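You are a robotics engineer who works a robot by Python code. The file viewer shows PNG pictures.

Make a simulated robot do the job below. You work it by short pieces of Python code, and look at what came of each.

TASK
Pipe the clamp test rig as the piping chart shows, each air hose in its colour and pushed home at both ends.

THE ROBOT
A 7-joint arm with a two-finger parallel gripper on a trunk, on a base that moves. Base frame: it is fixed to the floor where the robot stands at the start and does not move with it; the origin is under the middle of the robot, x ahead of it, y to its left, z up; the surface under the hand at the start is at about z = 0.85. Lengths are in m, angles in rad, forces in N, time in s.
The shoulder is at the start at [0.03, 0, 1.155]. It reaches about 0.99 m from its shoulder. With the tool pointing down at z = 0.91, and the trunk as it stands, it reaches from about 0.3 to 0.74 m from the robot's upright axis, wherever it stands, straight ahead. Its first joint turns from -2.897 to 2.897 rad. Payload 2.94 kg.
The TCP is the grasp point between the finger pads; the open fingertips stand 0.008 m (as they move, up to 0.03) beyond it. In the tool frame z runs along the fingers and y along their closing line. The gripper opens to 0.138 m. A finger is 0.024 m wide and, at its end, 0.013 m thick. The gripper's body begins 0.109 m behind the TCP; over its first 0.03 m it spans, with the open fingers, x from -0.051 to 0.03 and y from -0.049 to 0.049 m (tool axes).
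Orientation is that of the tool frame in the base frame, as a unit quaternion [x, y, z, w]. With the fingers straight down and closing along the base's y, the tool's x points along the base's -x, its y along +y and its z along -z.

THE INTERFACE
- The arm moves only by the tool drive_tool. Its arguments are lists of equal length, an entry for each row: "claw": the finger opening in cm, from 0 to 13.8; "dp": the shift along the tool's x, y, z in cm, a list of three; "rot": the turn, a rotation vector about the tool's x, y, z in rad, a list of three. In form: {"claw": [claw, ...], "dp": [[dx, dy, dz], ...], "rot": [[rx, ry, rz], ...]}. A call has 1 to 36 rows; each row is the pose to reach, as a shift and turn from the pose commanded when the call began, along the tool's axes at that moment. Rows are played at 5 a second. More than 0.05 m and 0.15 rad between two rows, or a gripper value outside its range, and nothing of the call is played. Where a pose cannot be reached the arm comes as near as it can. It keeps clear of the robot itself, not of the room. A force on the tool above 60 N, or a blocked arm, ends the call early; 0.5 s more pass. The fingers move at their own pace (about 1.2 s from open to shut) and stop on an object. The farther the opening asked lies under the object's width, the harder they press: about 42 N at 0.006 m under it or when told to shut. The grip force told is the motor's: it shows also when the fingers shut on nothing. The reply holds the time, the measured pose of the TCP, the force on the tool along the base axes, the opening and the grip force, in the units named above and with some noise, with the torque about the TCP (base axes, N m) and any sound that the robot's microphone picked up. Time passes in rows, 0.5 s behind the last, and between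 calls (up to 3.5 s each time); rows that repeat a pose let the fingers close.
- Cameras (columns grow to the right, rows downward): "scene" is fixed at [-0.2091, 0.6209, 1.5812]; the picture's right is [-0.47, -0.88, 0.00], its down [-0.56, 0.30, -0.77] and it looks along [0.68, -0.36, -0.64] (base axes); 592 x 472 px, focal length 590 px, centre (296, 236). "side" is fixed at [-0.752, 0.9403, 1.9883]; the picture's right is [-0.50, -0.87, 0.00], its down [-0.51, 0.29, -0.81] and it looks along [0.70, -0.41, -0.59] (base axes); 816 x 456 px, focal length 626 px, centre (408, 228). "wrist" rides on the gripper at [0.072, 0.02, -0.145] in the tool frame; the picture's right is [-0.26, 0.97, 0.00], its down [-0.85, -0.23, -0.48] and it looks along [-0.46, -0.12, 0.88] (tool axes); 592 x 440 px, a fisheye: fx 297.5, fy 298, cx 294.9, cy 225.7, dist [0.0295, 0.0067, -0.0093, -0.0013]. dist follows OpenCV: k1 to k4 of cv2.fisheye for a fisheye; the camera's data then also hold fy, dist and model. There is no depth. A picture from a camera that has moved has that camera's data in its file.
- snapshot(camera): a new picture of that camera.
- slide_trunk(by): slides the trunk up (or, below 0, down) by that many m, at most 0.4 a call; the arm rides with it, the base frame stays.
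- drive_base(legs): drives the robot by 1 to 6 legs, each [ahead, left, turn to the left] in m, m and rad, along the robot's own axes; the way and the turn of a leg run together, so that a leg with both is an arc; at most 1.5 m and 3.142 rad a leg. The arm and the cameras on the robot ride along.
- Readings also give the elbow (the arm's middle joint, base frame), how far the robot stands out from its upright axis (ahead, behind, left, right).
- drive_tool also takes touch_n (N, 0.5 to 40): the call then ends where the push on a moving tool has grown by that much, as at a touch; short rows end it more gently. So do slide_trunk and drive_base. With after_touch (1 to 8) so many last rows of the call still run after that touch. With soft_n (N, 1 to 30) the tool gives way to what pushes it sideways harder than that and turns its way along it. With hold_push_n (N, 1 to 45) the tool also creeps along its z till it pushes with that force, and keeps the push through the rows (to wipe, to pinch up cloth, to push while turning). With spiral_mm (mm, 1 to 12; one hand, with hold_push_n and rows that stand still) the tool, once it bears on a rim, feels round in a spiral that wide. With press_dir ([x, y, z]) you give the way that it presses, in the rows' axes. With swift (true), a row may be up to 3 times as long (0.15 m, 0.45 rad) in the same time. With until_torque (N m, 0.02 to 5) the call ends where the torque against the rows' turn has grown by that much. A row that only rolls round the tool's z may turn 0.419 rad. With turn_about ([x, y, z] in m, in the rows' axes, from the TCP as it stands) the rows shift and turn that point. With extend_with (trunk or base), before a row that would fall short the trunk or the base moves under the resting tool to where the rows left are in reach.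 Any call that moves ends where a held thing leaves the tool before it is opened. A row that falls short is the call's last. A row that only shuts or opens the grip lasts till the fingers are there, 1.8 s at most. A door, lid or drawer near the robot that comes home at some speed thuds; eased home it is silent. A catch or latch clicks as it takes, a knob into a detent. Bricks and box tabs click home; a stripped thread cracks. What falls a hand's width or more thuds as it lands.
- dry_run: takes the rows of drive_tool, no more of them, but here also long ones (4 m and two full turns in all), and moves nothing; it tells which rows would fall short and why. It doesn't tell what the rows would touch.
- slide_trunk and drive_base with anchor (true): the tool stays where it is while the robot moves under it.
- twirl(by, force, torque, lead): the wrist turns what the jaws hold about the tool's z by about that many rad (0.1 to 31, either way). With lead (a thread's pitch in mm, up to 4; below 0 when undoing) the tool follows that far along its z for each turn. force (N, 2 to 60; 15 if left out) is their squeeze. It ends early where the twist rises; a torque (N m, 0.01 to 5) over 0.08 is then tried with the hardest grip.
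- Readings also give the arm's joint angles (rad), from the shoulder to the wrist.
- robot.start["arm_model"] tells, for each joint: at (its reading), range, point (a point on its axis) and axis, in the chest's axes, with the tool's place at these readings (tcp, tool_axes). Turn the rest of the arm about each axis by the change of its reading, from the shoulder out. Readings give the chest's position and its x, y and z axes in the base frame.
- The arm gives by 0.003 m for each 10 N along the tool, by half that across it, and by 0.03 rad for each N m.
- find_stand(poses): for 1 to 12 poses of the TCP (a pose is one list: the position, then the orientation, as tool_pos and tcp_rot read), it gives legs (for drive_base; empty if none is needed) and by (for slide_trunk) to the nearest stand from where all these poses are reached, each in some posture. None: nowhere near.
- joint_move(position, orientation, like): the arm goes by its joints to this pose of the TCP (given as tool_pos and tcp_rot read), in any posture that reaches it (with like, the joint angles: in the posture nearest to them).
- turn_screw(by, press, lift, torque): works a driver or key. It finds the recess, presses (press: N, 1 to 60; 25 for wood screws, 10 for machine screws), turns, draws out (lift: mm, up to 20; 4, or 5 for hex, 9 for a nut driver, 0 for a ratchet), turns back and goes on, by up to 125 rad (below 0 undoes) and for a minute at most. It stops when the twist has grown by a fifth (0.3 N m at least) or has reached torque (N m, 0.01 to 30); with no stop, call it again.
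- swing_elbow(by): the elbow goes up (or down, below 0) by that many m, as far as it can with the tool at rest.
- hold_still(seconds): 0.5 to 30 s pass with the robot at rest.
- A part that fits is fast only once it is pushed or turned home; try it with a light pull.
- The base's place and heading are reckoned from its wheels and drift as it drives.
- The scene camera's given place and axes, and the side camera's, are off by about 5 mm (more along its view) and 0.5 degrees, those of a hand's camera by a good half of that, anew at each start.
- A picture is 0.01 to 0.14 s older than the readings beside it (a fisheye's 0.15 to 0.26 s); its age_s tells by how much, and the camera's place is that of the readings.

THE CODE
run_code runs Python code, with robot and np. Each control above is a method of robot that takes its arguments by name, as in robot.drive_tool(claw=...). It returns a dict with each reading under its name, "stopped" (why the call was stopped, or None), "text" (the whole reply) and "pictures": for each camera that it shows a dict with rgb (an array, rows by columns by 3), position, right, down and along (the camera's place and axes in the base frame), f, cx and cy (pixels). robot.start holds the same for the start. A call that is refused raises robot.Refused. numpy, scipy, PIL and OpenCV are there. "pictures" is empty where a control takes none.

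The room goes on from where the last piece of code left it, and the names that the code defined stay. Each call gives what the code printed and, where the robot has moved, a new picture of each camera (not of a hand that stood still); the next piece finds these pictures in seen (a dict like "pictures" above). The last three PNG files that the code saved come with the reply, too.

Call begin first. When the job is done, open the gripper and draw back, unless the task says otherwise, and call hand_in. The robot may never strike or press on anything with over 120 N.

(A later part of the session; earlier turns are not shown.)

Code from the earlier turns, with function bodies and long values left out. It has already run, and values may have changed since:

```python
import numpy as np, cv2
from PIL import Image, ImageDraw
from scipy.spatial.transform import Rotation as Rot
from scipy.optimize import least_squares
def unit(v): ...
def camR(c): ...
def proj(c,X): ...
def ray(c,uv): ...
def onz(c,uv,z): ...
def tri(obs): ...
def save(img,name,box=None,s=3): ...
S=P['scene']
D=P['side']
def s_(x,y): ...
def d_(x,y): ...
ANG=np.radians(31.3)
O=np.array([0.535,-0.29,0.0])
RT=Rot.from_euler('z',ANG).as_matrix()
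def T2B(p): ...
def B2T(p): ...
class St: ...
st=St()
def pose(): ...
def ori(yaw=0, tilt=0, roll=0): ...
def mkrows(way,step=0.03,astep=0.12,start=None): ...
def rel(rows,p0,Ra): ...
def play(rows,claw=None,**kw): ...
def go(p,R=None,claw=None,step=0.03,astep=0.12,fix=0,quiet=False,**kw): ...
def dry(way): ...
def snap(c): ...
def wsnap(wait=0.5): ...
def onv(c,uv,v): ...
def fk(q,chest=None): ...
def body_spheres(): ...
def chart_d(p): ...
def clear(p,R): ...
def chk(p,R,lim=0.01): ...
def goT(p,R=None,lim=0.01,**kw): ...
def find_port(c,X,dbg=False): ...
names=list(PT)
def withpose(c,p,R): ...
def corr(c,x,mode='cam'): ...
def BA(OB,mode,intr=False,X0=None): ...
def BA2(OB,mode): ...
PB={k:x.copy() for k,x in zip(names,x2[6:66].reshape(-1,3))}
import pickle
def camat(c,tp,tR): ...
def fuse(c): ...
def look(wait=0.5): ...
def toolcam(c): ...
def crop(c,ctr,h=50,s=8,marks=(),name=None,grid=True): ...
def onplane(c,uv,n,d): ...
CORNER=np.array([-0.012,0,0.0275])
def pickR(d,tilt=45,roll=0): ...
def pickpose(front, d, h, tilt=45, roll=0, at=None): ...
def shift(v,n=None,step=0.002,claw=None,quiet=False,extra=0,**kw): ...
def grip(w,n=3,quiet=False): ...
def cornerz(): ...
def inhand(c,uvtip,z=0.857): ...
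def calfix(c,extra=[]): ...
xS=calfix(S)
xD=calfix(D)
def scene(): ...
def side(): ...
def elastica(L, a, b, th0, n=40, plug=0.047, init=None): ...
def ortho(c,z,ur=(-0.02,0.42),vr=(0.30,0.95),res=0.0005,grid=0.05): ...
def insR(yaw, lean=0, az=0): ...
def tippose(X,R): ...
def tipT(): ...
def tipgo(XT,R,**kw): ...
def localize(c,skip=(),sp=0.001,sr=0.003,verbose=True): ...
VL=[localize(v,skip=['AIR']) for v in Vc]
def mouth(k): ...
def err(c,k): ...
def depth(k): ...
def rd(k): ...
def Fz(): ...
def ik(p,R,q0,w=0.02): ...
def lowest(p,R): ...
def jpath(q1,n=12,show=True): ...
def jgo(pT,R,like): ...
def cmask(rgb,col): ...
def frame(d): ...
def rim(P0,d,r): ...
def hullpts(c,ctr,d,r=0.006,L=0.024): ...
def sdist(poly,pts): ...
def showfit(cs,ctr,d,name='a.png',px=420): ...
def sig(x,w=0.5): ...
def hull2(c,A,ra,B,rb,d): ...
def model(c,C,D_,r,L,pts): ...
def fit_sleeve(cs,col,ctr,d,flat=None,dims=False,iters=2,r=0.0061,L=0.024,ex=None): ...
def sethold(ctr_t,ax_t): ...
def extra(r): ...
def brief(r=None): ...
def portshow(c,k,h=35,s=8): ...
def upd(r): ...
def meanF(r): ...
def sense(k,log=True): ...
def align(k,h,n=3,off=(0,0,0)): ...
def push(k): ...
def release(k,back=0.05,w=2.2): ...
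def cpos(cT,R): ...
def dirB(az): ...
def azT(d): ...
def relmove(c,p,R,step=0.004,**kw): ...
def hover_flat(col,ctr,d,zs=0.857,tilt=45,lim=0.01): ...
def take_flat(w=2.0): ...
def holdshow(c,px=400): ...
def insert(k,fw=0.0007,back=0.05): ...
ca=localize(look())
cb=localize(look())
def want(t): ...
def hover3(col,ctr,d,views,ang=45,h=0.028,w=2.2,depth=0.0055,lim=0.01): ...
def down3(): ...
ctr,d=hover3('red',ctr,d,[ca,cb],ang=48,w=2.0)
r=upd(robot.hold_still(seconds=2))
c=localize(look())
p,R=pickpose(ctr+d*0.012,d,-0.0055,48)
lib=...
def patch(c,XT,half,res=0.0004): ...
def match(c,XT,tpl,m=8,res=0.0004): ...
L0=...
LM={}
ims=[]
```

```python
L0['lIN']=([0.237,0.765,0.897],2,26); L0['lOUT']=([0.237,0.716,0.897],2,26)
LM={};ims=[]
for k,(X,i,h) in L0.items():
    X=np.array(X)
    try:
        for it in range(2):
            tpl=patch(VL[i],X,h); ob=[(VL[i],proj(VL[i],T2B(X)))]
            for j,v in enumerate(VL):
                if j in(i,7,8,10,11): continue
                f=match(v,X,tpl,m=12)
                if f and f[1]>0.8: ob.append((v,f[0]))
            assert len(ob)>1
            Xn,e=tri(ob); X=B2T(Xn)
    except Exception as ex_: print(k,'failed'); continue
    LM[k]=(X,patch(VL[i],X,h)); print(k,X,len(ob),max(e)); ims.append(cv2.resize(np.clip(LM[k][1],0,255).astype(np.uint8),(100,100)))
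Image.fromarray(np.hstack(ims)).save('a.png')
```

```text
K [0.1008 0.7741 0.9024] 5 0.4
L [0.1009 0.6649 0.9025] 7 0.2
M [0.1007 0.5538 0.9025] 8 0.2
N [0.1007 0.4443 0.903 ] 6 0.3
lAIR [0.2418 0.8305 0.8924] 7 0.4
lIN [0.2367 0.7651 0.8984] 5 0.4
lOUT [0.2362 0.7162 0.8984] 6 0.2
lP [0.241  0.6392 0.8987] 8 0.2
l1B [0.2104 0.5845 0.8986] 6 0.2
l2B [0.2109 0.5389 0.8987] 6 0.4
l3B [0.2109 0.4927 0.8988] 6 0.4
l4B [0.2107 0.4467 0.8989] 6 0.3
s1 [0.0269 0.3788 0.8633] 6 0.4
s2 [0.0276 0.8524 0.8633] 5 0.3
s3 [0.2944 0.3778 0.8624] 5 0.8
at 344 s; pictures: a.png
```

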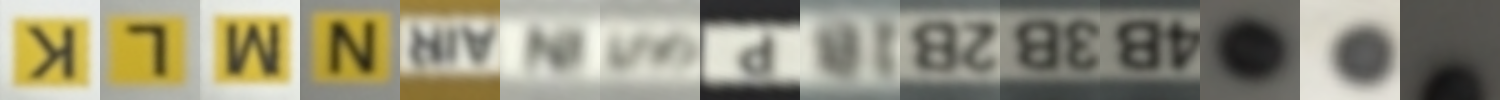

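```python
LM.pop('s3',None)
PBT={k:B2T(v) for k,v in PB.items()}
def camT(c):
    return B2T(c['position']),RT.T@camR(c)
SCT=camT(corr(S,xS)); SDT=camT(corr(D,xD))
pickle.dump(dict(PBT=PBT,LM=LM,SCT=SCT,SDT=SDT),open('map.pk','wb'))
lib=r'''
def scene(): return withpose(snap('scene'),T2B(SCT[0]),RT@SCT[1])
def side(): return withpose(snap('side'),T2B(SDT[0]),RT@SDT[1])
def features(cc,m=8,skip=()):
    ob=[]
    for k in names:
        if k in st.used or k in skip: continue
        f=find_port(cc,PB[k])
        if f is None: continue
        v=unit(cc['position']-PB[k]); ex=abs(v[2])+0.36*np.sqrt(1-v[2]**2)
        if 0.75<f[1]/ex<1.3: ob.append((k,PB[k],f[0]))
    for k,(X,tpl) in LM.items():
        f=match(cc,X,tpl,m=m)
        if f and f[1]>0.82: ob.append((k,T2B(X),f[0]))
    return ob
def localize(c,skip=(),sp=0.001,sr=0.003,verbose=True,m=8):
    cc=c
    for it in range(2):
        ob=features(cc,m if it==0 else 6,skip)
        def mk(x): return camat(c,c['tp']+x[:3],Rot.from_rotvec(x[3:]).as_matrix()@c['tR'])
        def res(x):
            mm=mk(x); return np.concatenate([(proj(mm,X)-uv)/0.25 for k,X,uv in ob]+[x/np.array([sp]*3+[sr]*3)])
        s=least_squares(res,np.zeros(6),loss='cauchy' if m>8 else 'soft_l1',f_scale=4 if m>8 else 1,x_scale=1e-3); cc=mk(s.x)
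    if verbose: print('loc',(RT.T@s.x[:3]*1000).round(1),(RT.T@s.x[3:]*1000).round(1),len(ob),'median err %.2f'%(np.median([np.linalg.norm(proj(cc,X)-uv) for k,X,uv in ob]) if ob else -1))
    cc['ob']={k:uv for k,X,uv in ob}
    return cc
def setframe(O_,A_):
    global O,ANG,RT,PB
    O=np.array(O_); ANG=A_; RT=Rot.from_euler('z',ANG).as_matrix(); PB={k:T2B(v) for k,v in PBT.items()}
def register(cs):
    # planar move of the map so that it fits the raw views cs
    for it,m in enumerate((40,10,6)):
        obs=[]
        for c in cs:
            ob=features(c,m,skip=names if it==0 else ())
            obs+=[(c,B2T(X),uv) for k,X,uv in ob]
        cen=np.array([0.15,0.6,0]); cB=T2B(cen)
        def fr(x):
            R_=Rot.from_euler('z',ANG+x[2]).as_matrix(); return cB+[x[0],x[1],x[3]]-R_@cen,R_
        def res(x):
            o,R_=fr(x); return np.concatenate([proj(c,o+R_@X)-uv for c,X,uv in obs]+[[x[3]/0.0005]])
        s=least_squares(res,np.zeros(4),loss='soft_l1',f_scale=0.7,x_scale=1e-3)
        o,R_=fr(s.x); setframe(o,ANG+s.x[2])
        print('reg',len(obs),(s.x*1000).round(1),'med %.2f'%np.median(np.abs(s.fun)))
def baseT():
    x,y,h=st.r['robot x, y, heading']; return B2T([x,y,0])[:2],np.degrees(h-ANG)
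def drive_to(u,v,**kw):
    x,y,h=st.r['robot x, y, heading']; dB=T2B([u,v,0])[:2]-[x,y]
    leg=Rot.from_euler('z',-h).as_matrix()[:2,:2]@dB
    r=upd(robot.drive_base(legs=[[float(leg[0]),float(leg[1]),0.0]],**kw)); brief(r); print('base',baseT())
    return r
'''
open('lib22.py','w').write(lib); exec(lib)
goT([0.11,0.66,1.10],ori(0,0),quiet=True)
c=localize(look())
plugT=(B2T(ctr),RT.T@d)
drive_to(-0.307,0.66)
ca=look(1.0)
goT([0.13,0.70,1.02],ori(0,0),quiet=True); cb=look()
register([ca,cb]); localize(ca); localize(cb); print(baseT())
```

```text
loc [-0.5 -0.2  0.8] [0.9 1.  0.2] 13 median err 0.13
t 348.1 T [0.107 0.797 1.1  ] zT [-0.01  0.   -1.  ] F [-0.7 -0.   0.4] w 0.0198 g 0.2 q [-0.94  0.14 -0.03  1.82  0.01  1.19  0.35] 
base (array([-0.3064,  0.6591]), np.float64(-31.12811266146075))
reg 16 [-0.2  1.6  3.1 -0. ] med 0.16
reg 37 [ 0.1 -0.  -0.1 -0.2] med 0.15
reg 38 [ 0.  -0.  -0.1 -0.1] med 0.15
loc [ 0.1 -0.   0.3] [-0.4  0.3  1.4] 17 median err 0.14
loc [ 0.  -0.3  0.2] [ 2.2  1.  -0.2] 21 median err 0.15
(array([-0.3069,  0.6594]), np.float64(-31.295252507695707))
at 351 s; pictures: scene, wrist, side
```

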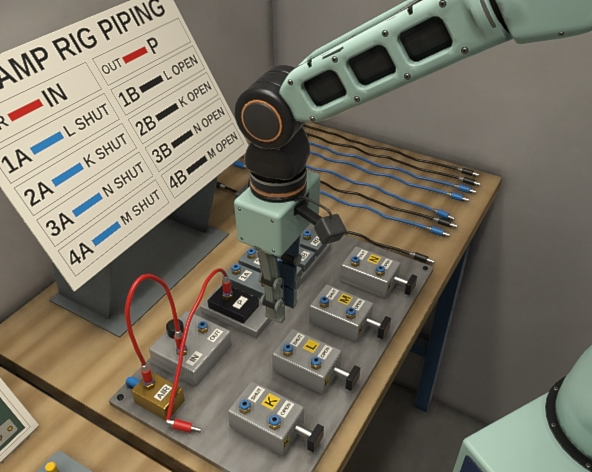

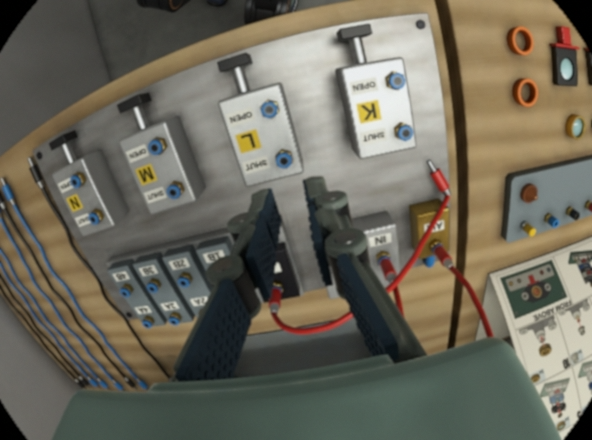

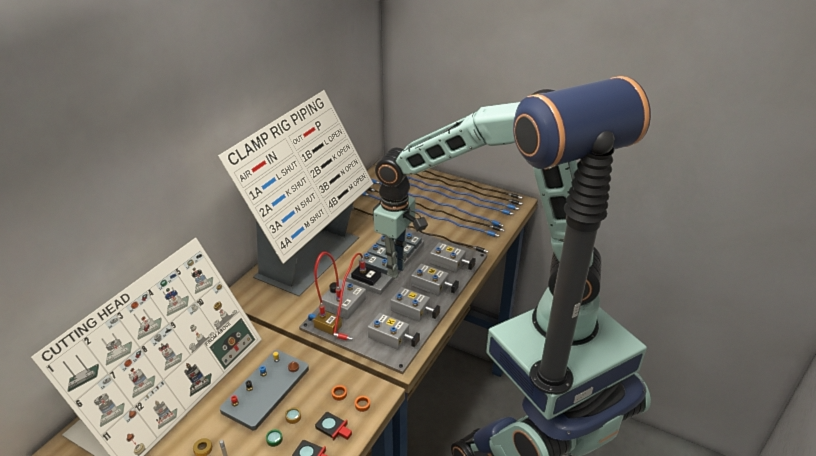

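```python
cb=localize(cb,verbose=False)
ctr,d=T2B(plugT[0]),RT@plugT[1]
goT([0.15,0.86,0.985],ori(5,18),quiet=True,claw=2.6); ca=localize(look())
ctr,d,_,_,e=fit_sleeve([ca,cb],'red',ctr,d,iters=3); print(B2T(ctr),RT.T@d,e)
goT([0.17,0.85,0.98],ori(24,-10),quiet=True)
ctr,d=hover3('red',ctr,d,[ca,cb],ang=47,w=2.0)
down3()
```

```text
loc [ 0.1  0.2 -0.2] [ 0.8  3.4 -0.2] 12 median err 0.17
[0.1963 0.849  0.8711] [-0.8991 -0.363  -0.2445] 0.1523318426587617
[0.1916 0.8498 0.8769] [-0.8108 -0.3343 -0.4805] rms 0.35
t 363.4 T [0.198 0.852 0.904] zT [-0.28 -0.1  -0.96] F [-1.4 -0.6 -0.3] w 0.0197 g 0.5 q [-0.9   0.86  0.07  1.3  -0.04  1.28  0.03] ['stopped in row 13: the force on the tool changed by as much as was asked; the commanded pose now lies on the r']
in tool [-0.0013  0.0001  0.028 ] [ 0.6932 -0.0037  0.7207]
at 364 s; pictures: scene, wrist, side, a.png
```

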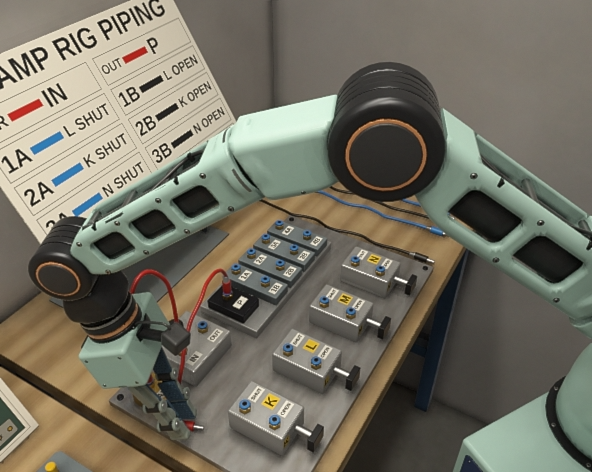

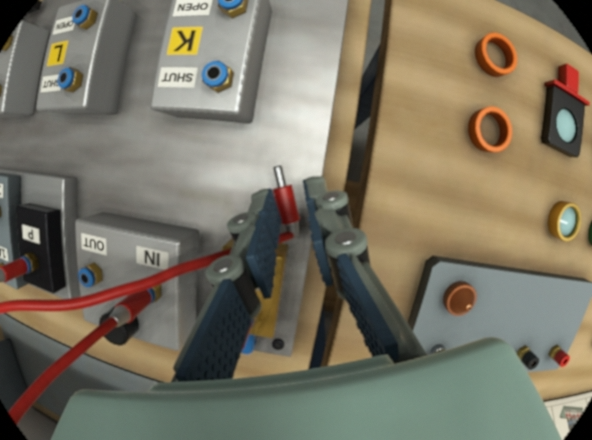

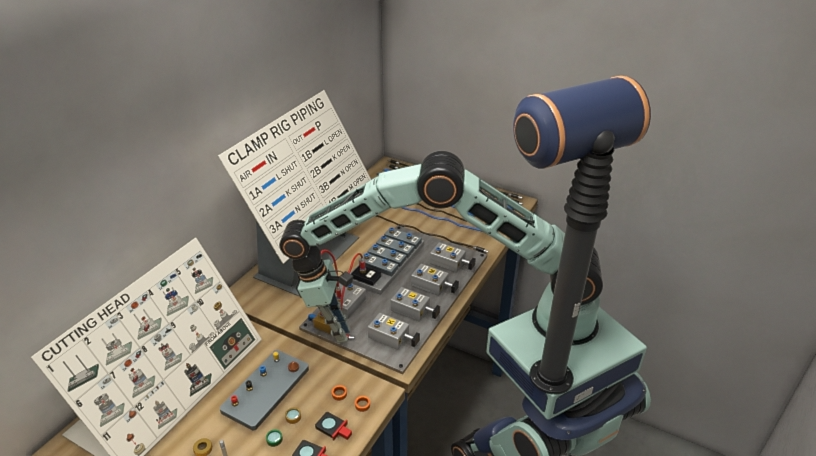

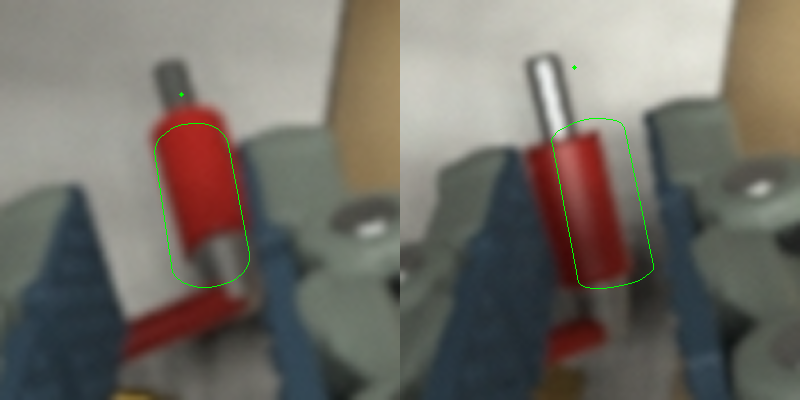

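```python
c=localize(look()); print(meanF(st.r)); sc=scene()
def onplate(zs):
    def ex(C,D_):
        s=np.sqrt(max(0,1-D_[2]**2))
        low=min(C[2]+D_[2]*0.026-0.0028*s, C[2]+D_[2]*0.012-0.0061*s, C[2]-D_[2]*0.012-0.0061*s)
        return np.array([(low-zs)/0.0003])
    return ex
ctr,d,_,_,e=fit_sleeve([c],'red',T2B([0.195,0.845,0.869]),RT@[-0.9,-0.36,-0.1],iters=4,ex=onplate(0.8612)); print(B2T(ctr),RT.T@d,e)
print('in tool',c['tR'].T@(ctr-c['tp']),c['tR'].T@d, 'corner',B2T(c['tp']+c['tR']@CORNER))
Image.fromarray(np.hstack([showfit([c],ctr,d,None,px=500),crop(c,(270,230),50,5),crop(sc,(180,415),25,10,[proj(sc,ctr+d*0.026),proj(sc,ctr+d*0.012)])])).save('a.png')
```

```text
loc [ 0.9  0.6 -0.2] [ 0.2  4.7 -0.9] 5 median err 0.21
[-0.09  0.34 -0.11]
[0.1945 0.8457 0.868 ] [-0.9168 -0.3973 -0.0398] 0.15960564684848144
in tool [-0.005 -0.005  0.036] [ 0.9416 -0.0152  0.3364] corner [0.2012 0.8537 0.8742]
at 364 s; pictures: scene, wrist, side, a.png
```

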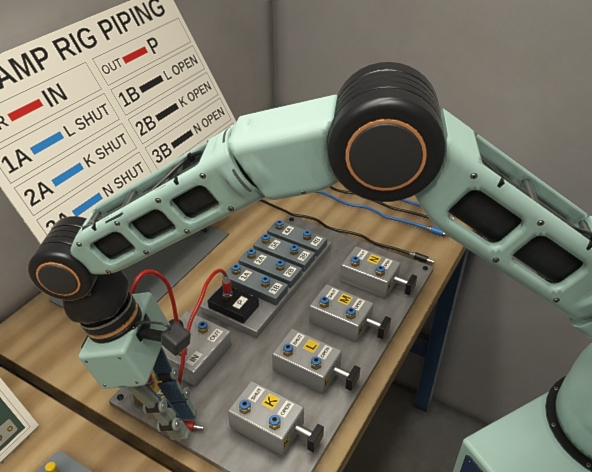

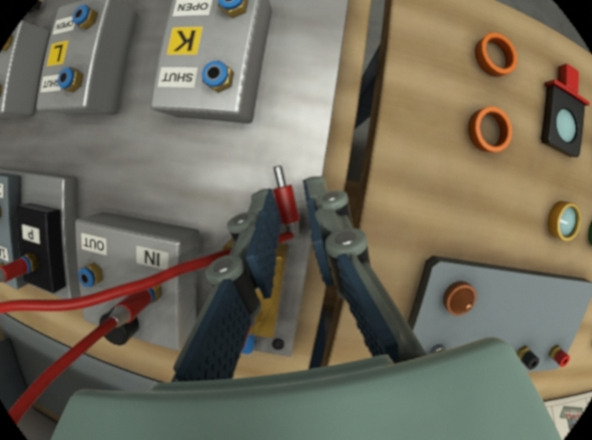

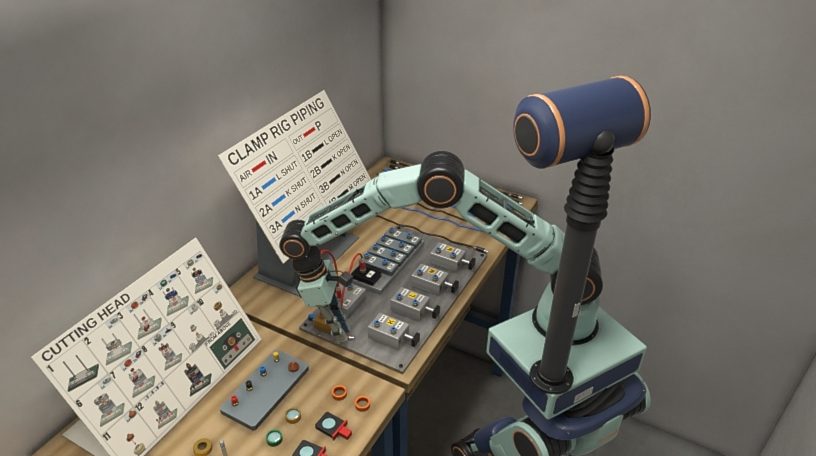

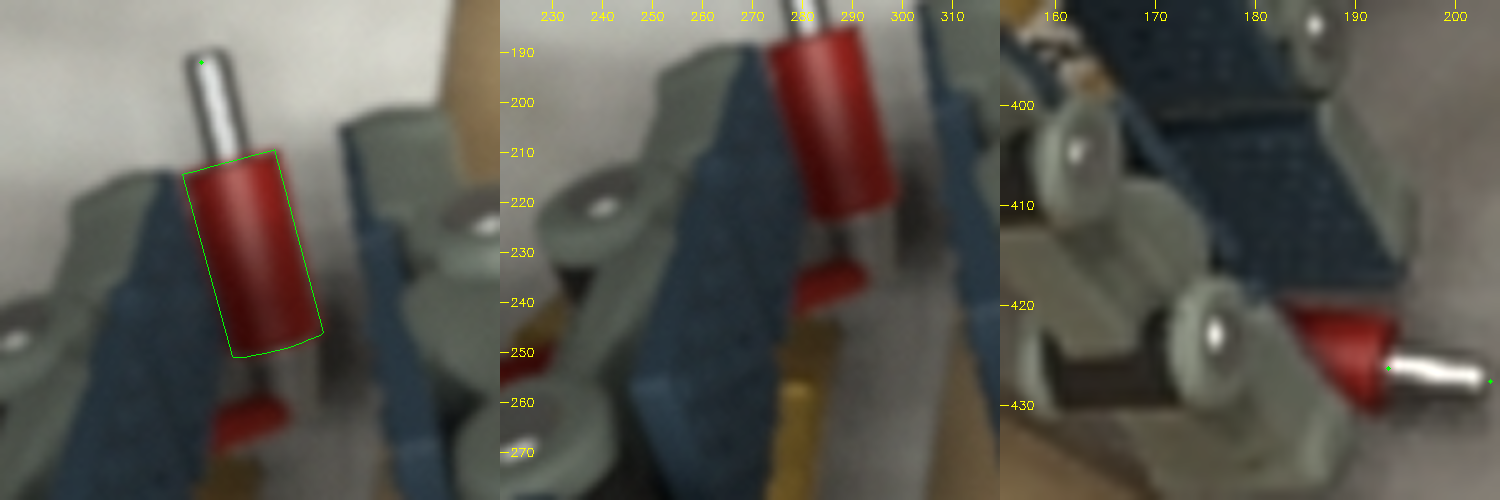

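```python
shift(RT@[-0.004,-0.002,0.02],step=0.003,quiet=True)
goT([0.175,0.845,0.94],ori(23,0),step=0.006,claw=2.4,quiet=True); ca=localize(look(1))
goT([0.165,0.845,0.95],ori(15,25),step=0.006,quiet=True); cb=localize(look(1))
ctr,d,_,_,e=fit_sleeve([ca,cb],'red',T2B([0.195,0.848,0.871]),RT@[-0.87,-0.38,-0.3],iters=4); print(B2T(ctr),RT.T@d,e)
ctr,d,_,_,e=fit_sleeve([ca,cb],'red',ctr,d,iters=2,ex=onplate(0.8612)); print(B2T(ctr),RT.T@d,e)
showfit([ca,cb],ctr,d,px=400);
```

```text
loc [0.7 0.3 0.1] [-1.2  3.1  1.4] 12 median err 0.24
loc [ 0.2 -0.   0.9] [-0.4  3.8  1.2] 11 median err 0.29
[0.1946 0.8455 0.868 ] [-0.9355 -0.35    0.0483] 0.12500118478294156
[0.1945 0.8455 0.8682] [-0.9355 -0.3501  0.0466] 0.12496924659981265
at 371 s; pictures: scene, wrist, side, a.png
```

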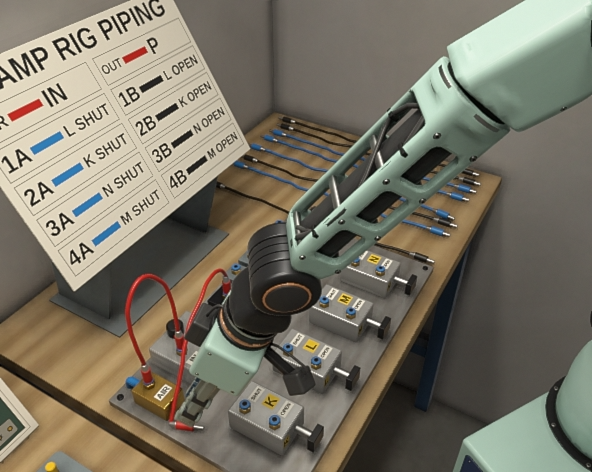

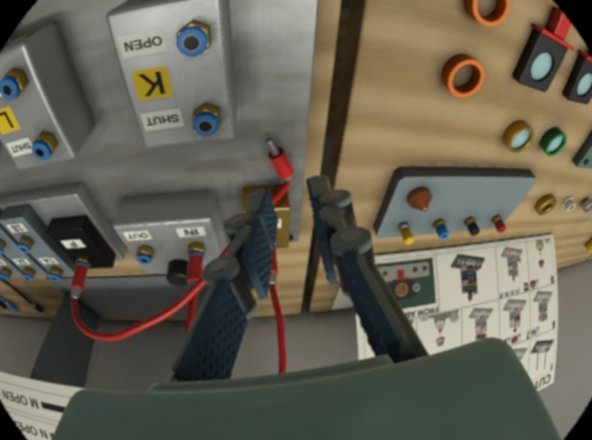

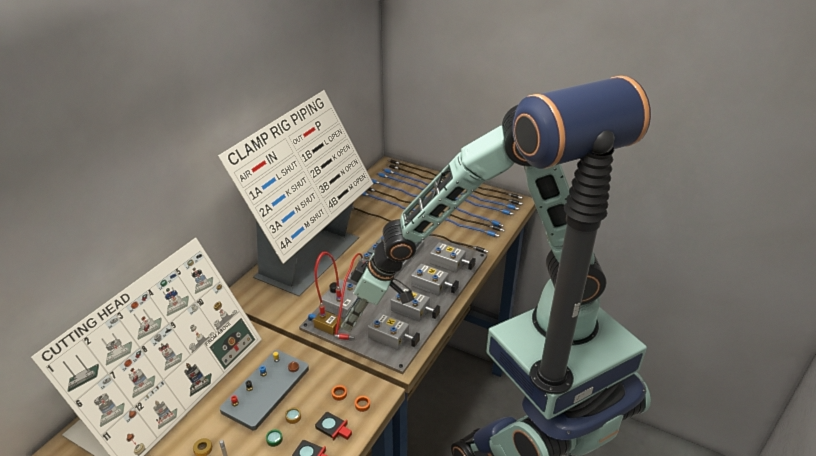

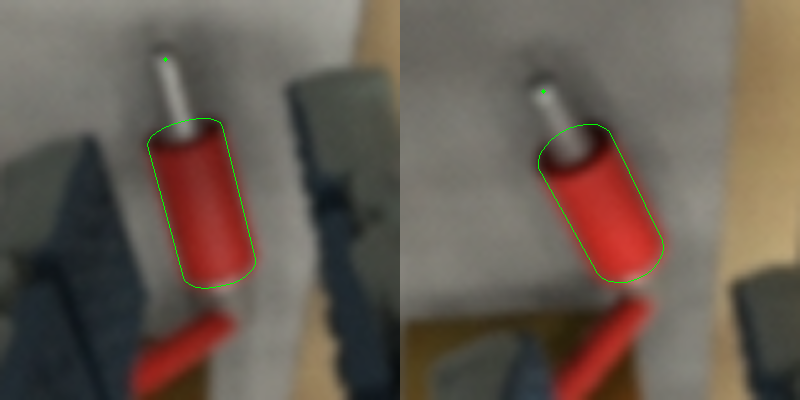

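```python
dh=unit([d[0],d[1],0]); R=pickR(dh,90)
pt=ctr+dh*0.004
goT(B2T(pt+[0,0,0.0275+0.018]),R,step=0.006,claw=2.2,quiet=True)
c=localize(look(),verbose=False); relmove(c,pt+[0,0,0.0275+0.012],R)
r=shift([0,0,-0.024],step=0.0015,touch_n=3); print('corner z',cornerz())
if r['stopped'] and cornerz()<0.865:
    shift([0,0,0.001],n=1,quiet=True); grip(0.9,4)
    shift([0,0,0.003],n=1,quiet=True)
    z=pose()[0][2]
    goT([0.116,0.849,z],pickR(dirB(190),90),step=0.004,astep=0.03)
    r=shift([0,0,-0.005],step=0.001,touch_n=2.5,quiet=True)
    grip(2.0,3)
    shift([0,0,0.045],step=0.005,quiet=True)
c=localize(look())
```

```text
t 378.7 T [0.18  0.844 0.904] zT [-0.66 -0.24 -0.72] F [0.3 0.4 1.8] w 0.0219 g 0.8 q [-0.91  1.28  0.07  0.65 -0.03  1.98  0.1 ] 
corner z 0.875647013421912
loc [ 0.3  0.1 -0.7] [-2.7  2.8 -1. ] 10 median err 0.23
at 379 s; pictures: scene, wrist, side
```

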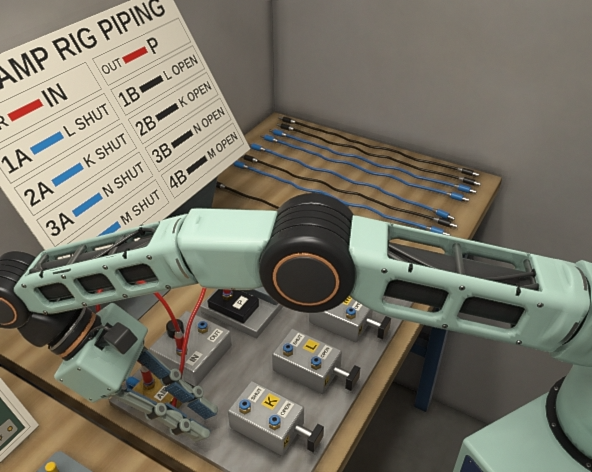

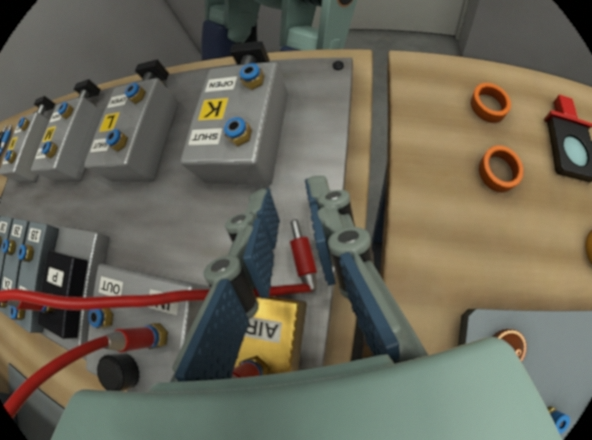

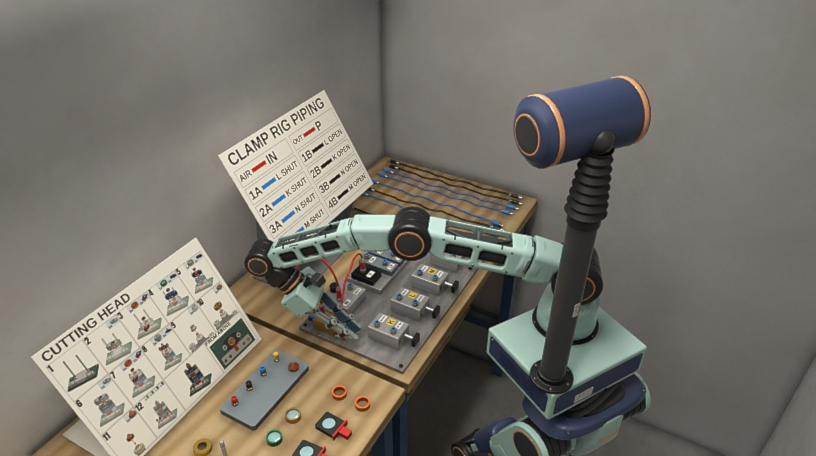

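```python
print(r['text'])
print(robot.dry_run(claw=[st.claw],dp=[[0,0,0]],rot=[[0,0,0]])['text'])
print(clear(*pose()),[B2T(x).round(3) for x in fk(st.r['joint angles'])[2]],meanF(st.r))
```

```text
t: 378.7
tool_pos: [0.2498, 0.5257, 0.9037]
tcp_rot: [-0.387, 0.841, -0.171, -0.336]
contact_force: [0.0, 0.5, 1.8]
torque: [0.1, -0.19, 0.01]
width: 0.0219
grasp_force: 0.8
joint angles: [-0.913, 1.283, 0.072, 0.653, -0.028, 1.977, 0.099]
elbow: [0.1717, 0.3978, 1.1914]
joints allow a turn about the tool's z of: [2.967, -3.142]
trunk travel left (down, up): [-0.342, 0.112]
robot x, y, heading: [-0.0694, 0.1144, 0.003]
stands out: [0.5, 0.283, 0.619, 0.283]
chest position: [-0.0745, 0.115, 1.1219]
chest axes: [[1.0, 0.0018, 0.0001], [-0.0018, 1.0, 0.0001], [-0.0001, -0.0001, 1.0]]
every row is in reach
(np.float64(0.039639959772538536), np.float64(0.1714653004225249)) [array([-0.285,  0.647,  0.982]), array([-0.285,  0.647,  1.122]), array([-0.189,  0.684,  1.153]), array([0.045, 0.776, 1.193]), array([0.153, 0.821, 1.185]), array([0.357, 0.91 , 1.1  ]), array([0.311, 0.893, 1.05 ])] [-0.15 -0.13  1.13]
at 379 s; pictures: scene, wrist, side
```

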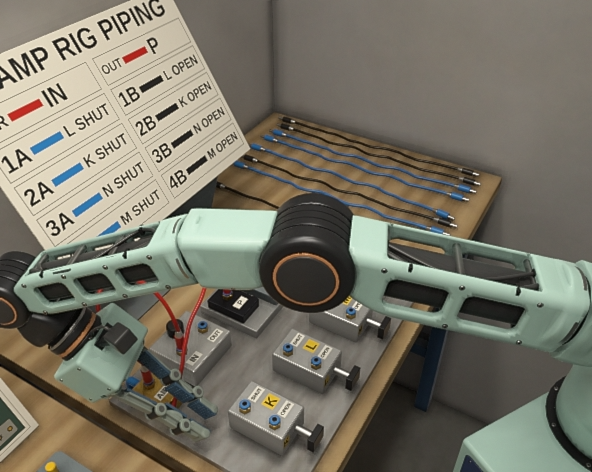

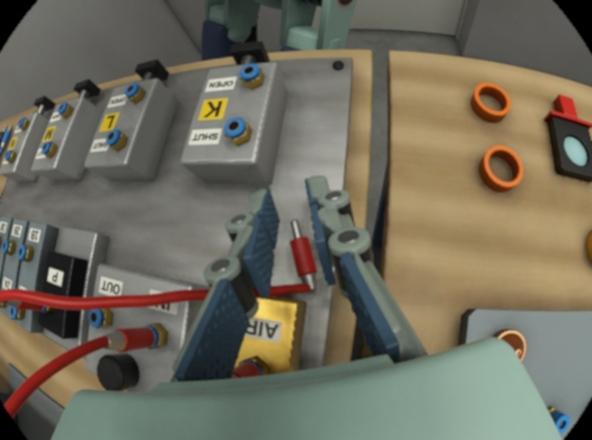

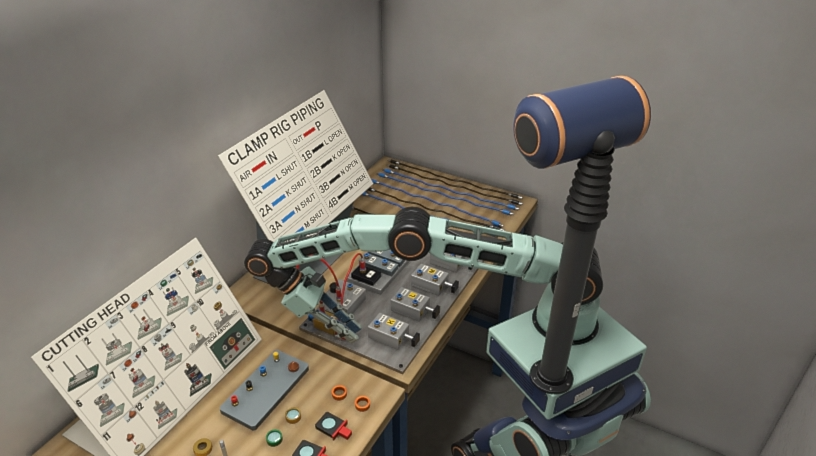

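```python
lib=r'''
def reach(way):
    p0,Ra=pose(); dp,rot=rel(way,p0,Ra)
    return robot.dry_run(claw=[st.claw]*len(way),dp=dp,rot=rot)['text']
def goT(p,R=None,lim=0.01,**kw):
    if R is None: R=pose()[1]
    chk(T2B(p),R,lim)
    t=reach([(T2B(p),R)])
    if 'every row is in reach' not in t: raise Exception(t)
    r=go(T2B(p),R,**kw)
    if r['stopped'] and 'touch_n' not in kw: raise Exception('stopped: '+r['text'])
    pm,Rm=pose()
    if not r['stopped'] and (np.linalg.norm(pm-T2B(p))>0.012 or np.linalg.norm(Rot.from_matrix(Rm.T@R).as_rotvec())>0.04): raise Exception('off target: '+r['text'])
    if B2T(r['elbow'])[1]<0.12: print('ELBOW near wall',B2T(r['elbow']))
    return r
'''
open('lib23.py','w').write(lib); exec(lib)
goT([0.17,0.845,0.94],ori(20,-20),step=0.005,astep=0.04)
goT([0.185,0.845,0.93],ori(20,0),step=0.005,astep=0.05)
c=localize(look())
ctr,d,_,_,e=fit_sleeve([c],'red',ctr,d,iters=3,ex=onplate(0.8615)); print(B2T(ctr),RT.T@d,e)
showfit([c],ctr,d,px=400);
```

```text
t 382.0 T [0.169 0.845 0.939] zT [-0.32 -0.11 -0.94] F [-0.3  0.2  0.3] w 0.0219 g 0.1 q [-0.92  0.77  0.05  1.38 -0.01  1.35  0.06] 
t 383.9 T [0.183 0.845 0.929] zT [-0. -0. -1.] F [-0.9  0.8 -0.2] w 0.0219 g 0.0 q [-0.92  0.57  0.04  1.71 -0.03  0.87  0.08] 
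loc [ 0.9  0.5 -0.1] [-2.3  4.   2.4] 10 median err 0.24
[0.1939 0.8455 0.8689] [-0.9356 -0.3432  0.0827] 0.11890231671546249
at 384 s; pictures: scene, wrist, side, a.png
```

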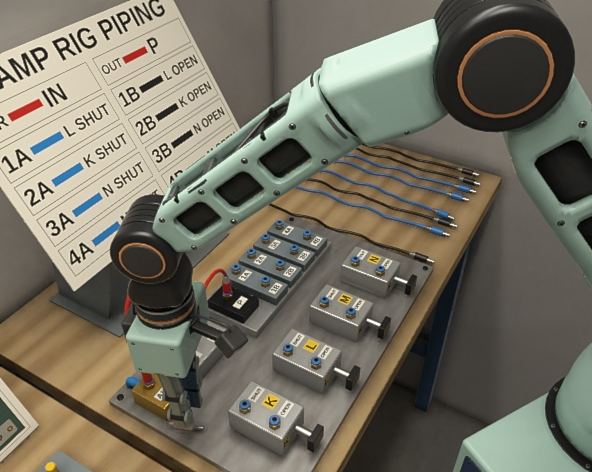

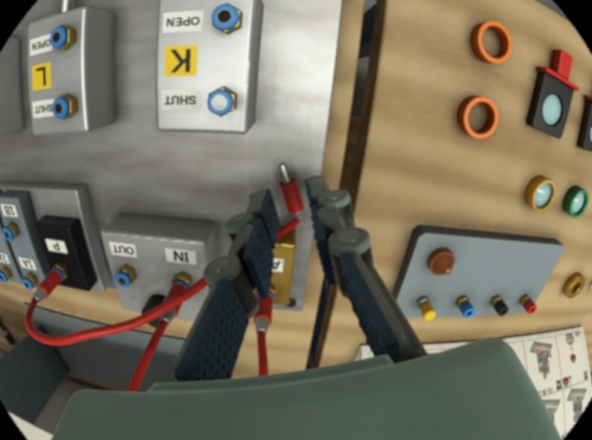

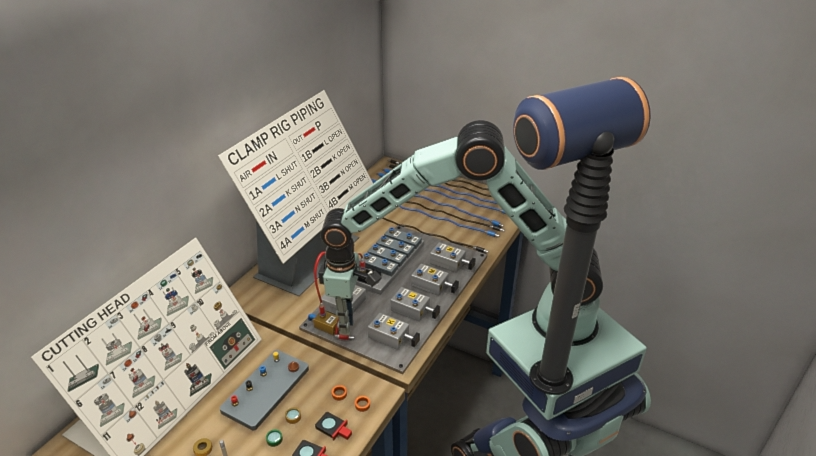

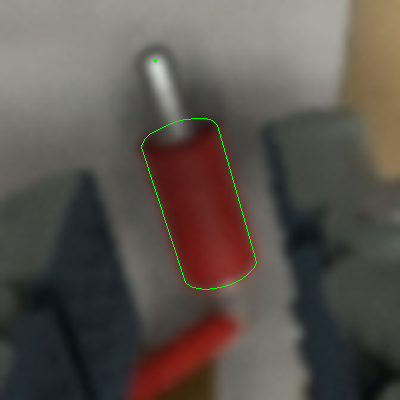

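```python
dh=unit([d[0],d[1],0]); R=pickR(dh,0); print(RT.T@R[:,2])
pt=ctr+dh*0.004
relmove(c,pt+[0,0,0.0275+0.014],R)
r=shift([0,0,-0.026],step=0.0015,touch_n=3); print('corner z',cornerz())
if r['stopped'] and cornerz()<0.865:
    shift([0,0,0.001],n=1,quiet=True); grip(0.9,4)
    shift([0,0,0.003],n=1,quiet=True)
    z=pose()[0][2]
    goT([0.116,0.849,z],pickR(dirB(190),0),step=0.004,astep=0.03)
    r=shift([0,0,-0.005],step=0.001,touch_n=2.5,quiet=True)
    grip(2.0,3)
    shift([0,0,0.045],step=0.005,quiet=True)
c=localize(look())
```

```text
[ 0.  0. -1.]
t 389.5 T [0.191 0.845 0.891] zT [ 0.01  0.   -1.  ] F [ 0.1 -1.2  0.4] w 0.0219 g 0.1 q [-0.91  0.64  0.04  1.72 -0.04  0.77  0.07] ['stopped in row 15: the force on the tool changed by as much as was asked; the commanded pose now lies on the r']
corner z 0.8637084088116403
t 391.6 T [0.19  0.843 0.893] zT [ 0.01  0.   -1.  ] F [0.4 0.2 0.1] w 0.0129 g 16.6 q [-0.91  0.64  0.04  1.72 -0.04  0.77  0.07] 
t 396.6 T [0.116 0.85  0.896] zT [-0.  0. -1.] F [-0.1 -0.1  0.6] w 0.0129 g 20.0 q [-1.01  0.5   0.01  1.96 -0.01  0.68  0.3 ] 
t 398.9 T [0.117 0.849 0.893] zT [-0.  0. -1.] F [-0.8  0.2  0.1] w 0.0197 g 0.1 q [-1.01  0.51  0.01  1.96 -0.01  0.67  0.3 ] 
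loc [-0.   0.7  0.7] [-2.1  2.6  0.6] 14 median err 0.20
at 402 s; pictures: scene, wrist, side
```

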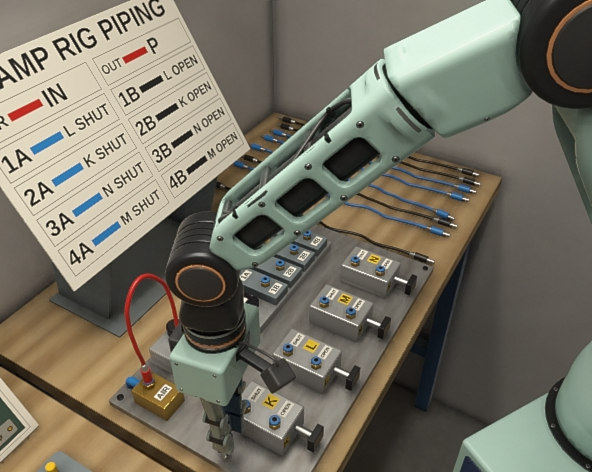

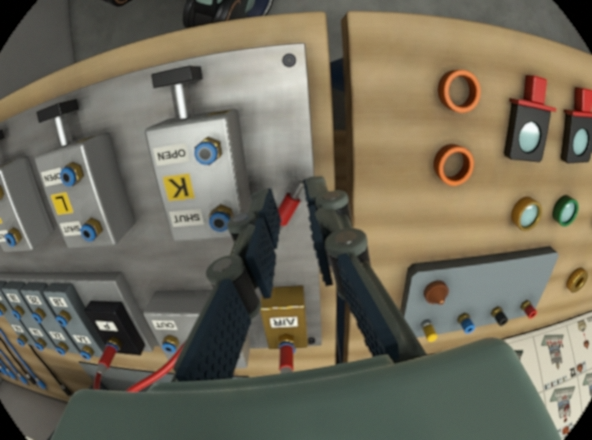

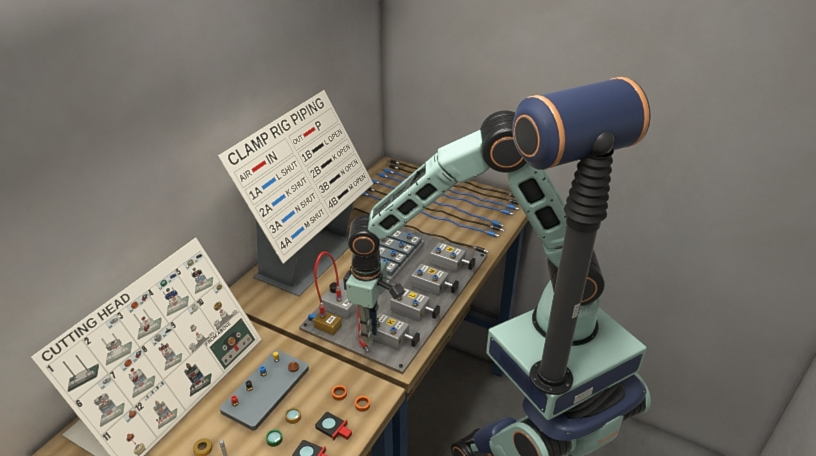

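```python
goT([0.115,0.845,0.955],ori(-30,-5),step=0.008,claw=2.6,quiet=True); ca=localize(look())
goT([0.11,0.86,0.96],ori(-35,20),step=0.008,quiet=True); cb=localize(look()); sc=scene()
ctr,d,_,_,e=fit_sleeve([ca,cb],'red',T2B([0.12,0.84,0.87]),dirB(145),iters=4); print(B2T(ctr),RT.T@d,azT(d),e)
Image.fromarray(np.hstack([showfit([ca,cb],ctr,d,None,px=400),crop(ca,(290,220),100,2)])).save('a.png')
```

```text
loc [ 0.   0.2 -0.1] [-1.5  2.8 -0.7] 8 median err 0.19
loc [ 0.1  0.8 -0. ] [-0.5  0.6  2.3] 3 median err 0.12
[0.2439 0.6968 0.4948] [-0.3352  0.3789  0.8626] 131.5004457254918 0.21053454909353336
at 406 s; pictures: scene, wrist, side, a.png
```

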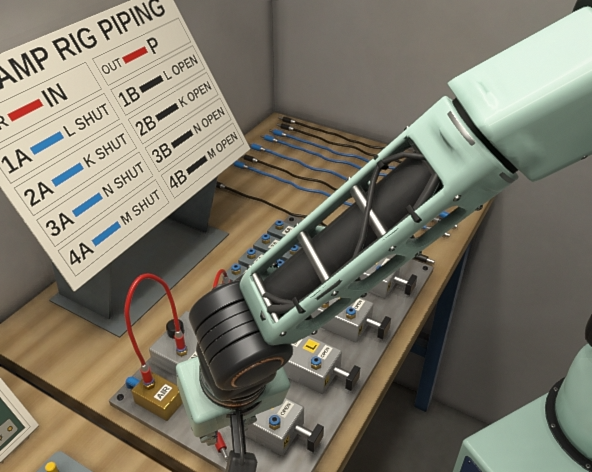

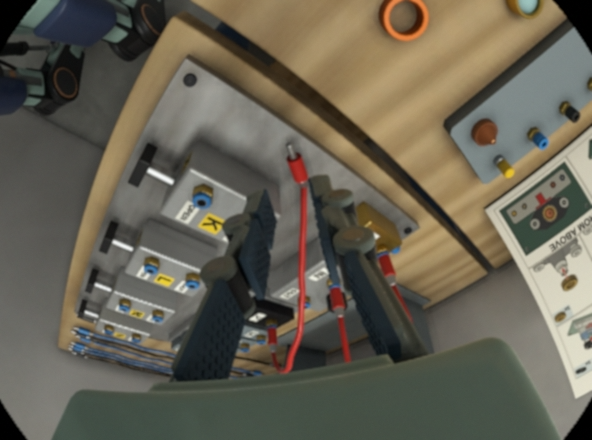

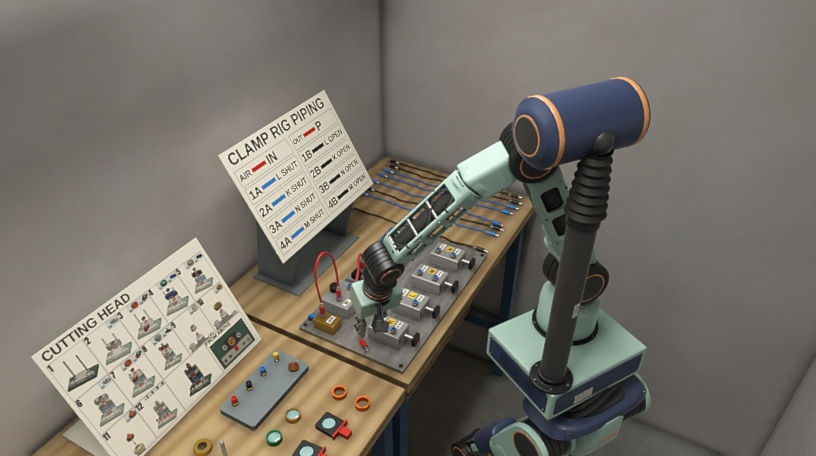

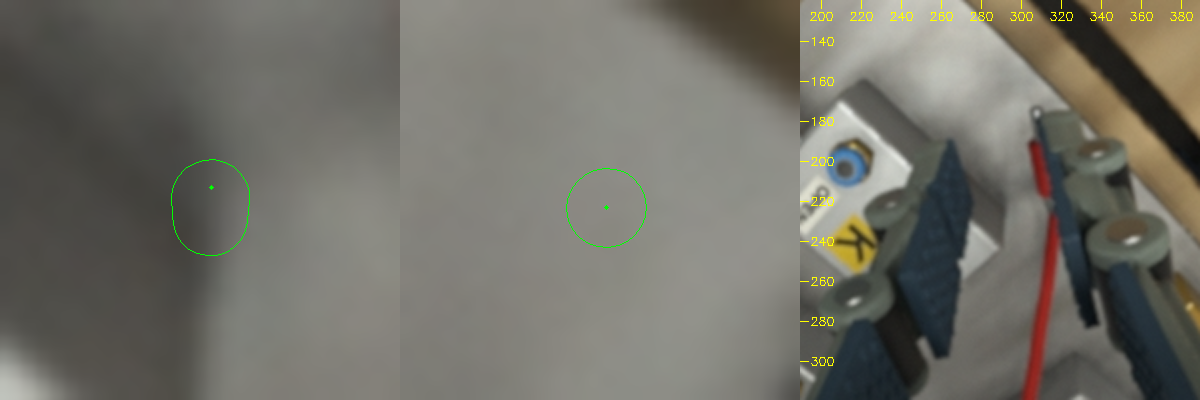

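```python
X,e=tri([(cb,(297,168)),(sc,(222,442))]); print(B2T(X),e,B2T(onz(cb,(297,168),0.87)))
X=onz(cb,(297,168),0.871)
ctr,d,_,_,e=fit_sleeve([cb],'red',X,dirB(145)-[0,0,0.2],iters=3,ex=onplate(0.8618)); print(B2T(ctr),RT.T@d,azT(d),e)
goT(B2T(ctr)+[0.01,-0.002,0.085],ori(azT(d)-180,-12),step=0.008,quiet=True); ca=localize(look())
ctr,d,_,_,e=fit_sleeve([ca,cb],'red',ctr,d,iters=3); print(B2T(ctr),RT.T@d,azT(d),e,'tip',B2T(ctr+d*0.026))
Image.fromarray(np.hstack([showfit([ca,cb],ctr,d,None,px=400),crop(ca,(290,220),100,2)])).save('a.png')
```

```text
[0.1262 0.8533 0.8928] [1.7, 1.0] [0.1392 0.8432 0.8704]
[0.1402 0.8426 0.8688] [-0.8384  0.5432  0.0442] 147.06089385822796 0.1220294570601609
loc [ 0.3 -0.   0.1] [-1.1  2.2  0.9] 9 median err 0.20
[0.1402 0.8427 0.8685] [-0.8417  0.5394  0.0219] 147.34553776917218 0.1423773463130681 tip [0.1183 0.8567 0.8691]
at 408 s; pictures: scene, wrist, side, a.png
```

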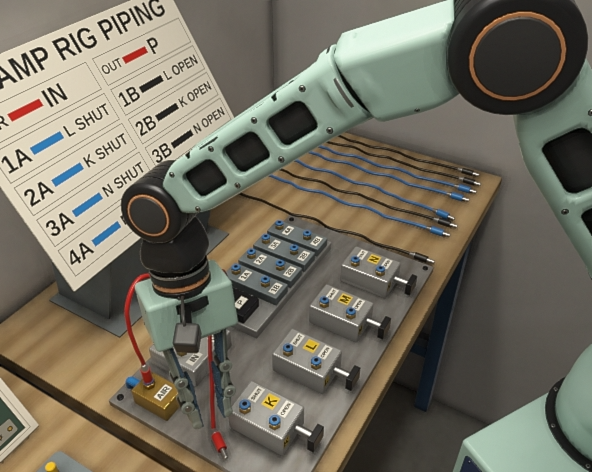

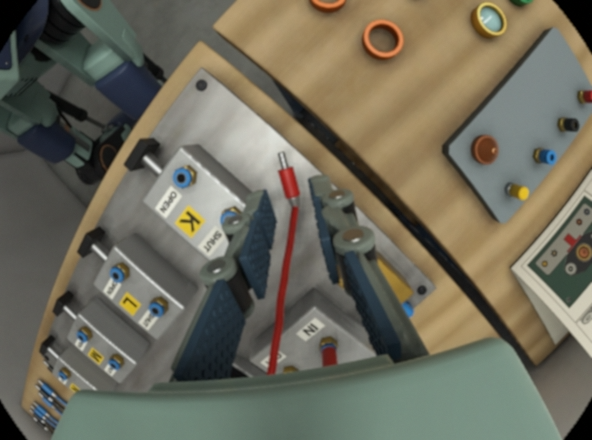

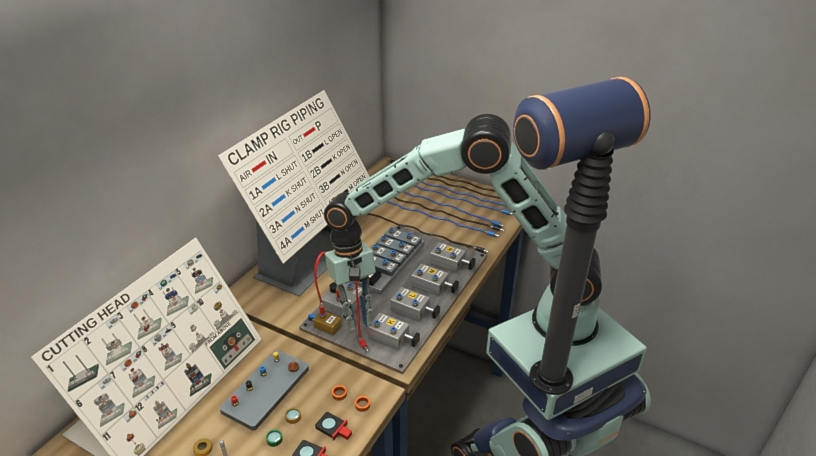

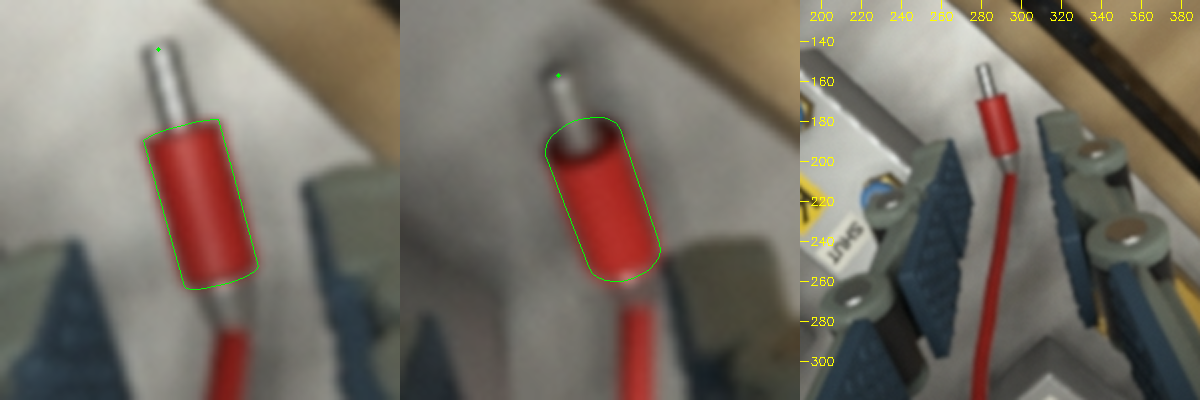

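```python
r=upd(robot.slide_trunk(by=0.07)); brief(r)
dh=unit([d[0],d[1],0]); R=pickR(dh,0)
pt=ctr+dh*0.001+R[:,1]*0.002
goT(B2T(pt+[0,0,0.0275+0.05]),R,step=0.01,claw=2.1,quiet=True)
c=localize(look()); relmove(c,pt+[0,0,0.0275+0.04],R)
r=shift([0,0,-0.052],step=0.002,touch_n=3); print('corner z',cornerz())
if r['stopped'] and cornerz()<0.866:
    shift([0,0,0.001],n=1,quiet=True); grip(0.9,4)
    shift([0,0,0.002],n=1,quiet=True)
    z=pose()[0][2]
    goT([0.143,0.851,z],pickR(dirB(195),0),step=0.002,astep=0.04)
    r=shift([0,0,-0.004],step=0.001,touch_n=2.5,quiet=True)
c=localize(look())
print(B2T(c['tp']+c['tR']@CORNER))
crop(c,(292,215),45,8,name='a.png');
```

```text
t 409.5 T [0.15  0.842 1.025] zT [-0.17  0.11 -0.98] F [0.9 0.  0.1] w 0.0257 g 0.1 q [-0.84  0.54  0.04  1.71  0.17  1.03  0.82] 
loc [ 0.1  1.  -0.1] [-1.1  1.6  0.4] 10 median err 0.20
t 418.2 T [0.14  0.844 0.891] zT [ 0.  0. -1.] F [-0.4  0.8  1.2] w 0.021 g 0.0 q [-1.    0.7  -0.03  1.9   0.04  0.55  0.97] ['stopped in row 24: the force on the tool changed by as much as was asked; the commanded pose now lies on the r']
corner z 0.8630997880180185
t 420.1 T [0.141 0.844 0.892] zT [ 0.  0. -1.] F [ 0.1  0.1 -0.3] w 0.0128 g 21.9 q [-1.    0.69 -0.02  1.9   0.04  0.55  0.97] 
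t 425.1 T [0.145 0.851 0.895] zT [-0. -0. -1.] F [ 1.2  0.4 -0.1] w 0.0128 g 21.9 q [-0.86  0.7   0.17  1.88 -0.21  0.58  0.36] 
loc [ 0.1 -0.1  0.4] [-0.2  4.4 -0.1] 7 median err 0.29
[0.1546 0.8545 0.8653]
at 427 s; pictures: scene, wrist, side, a.png
```

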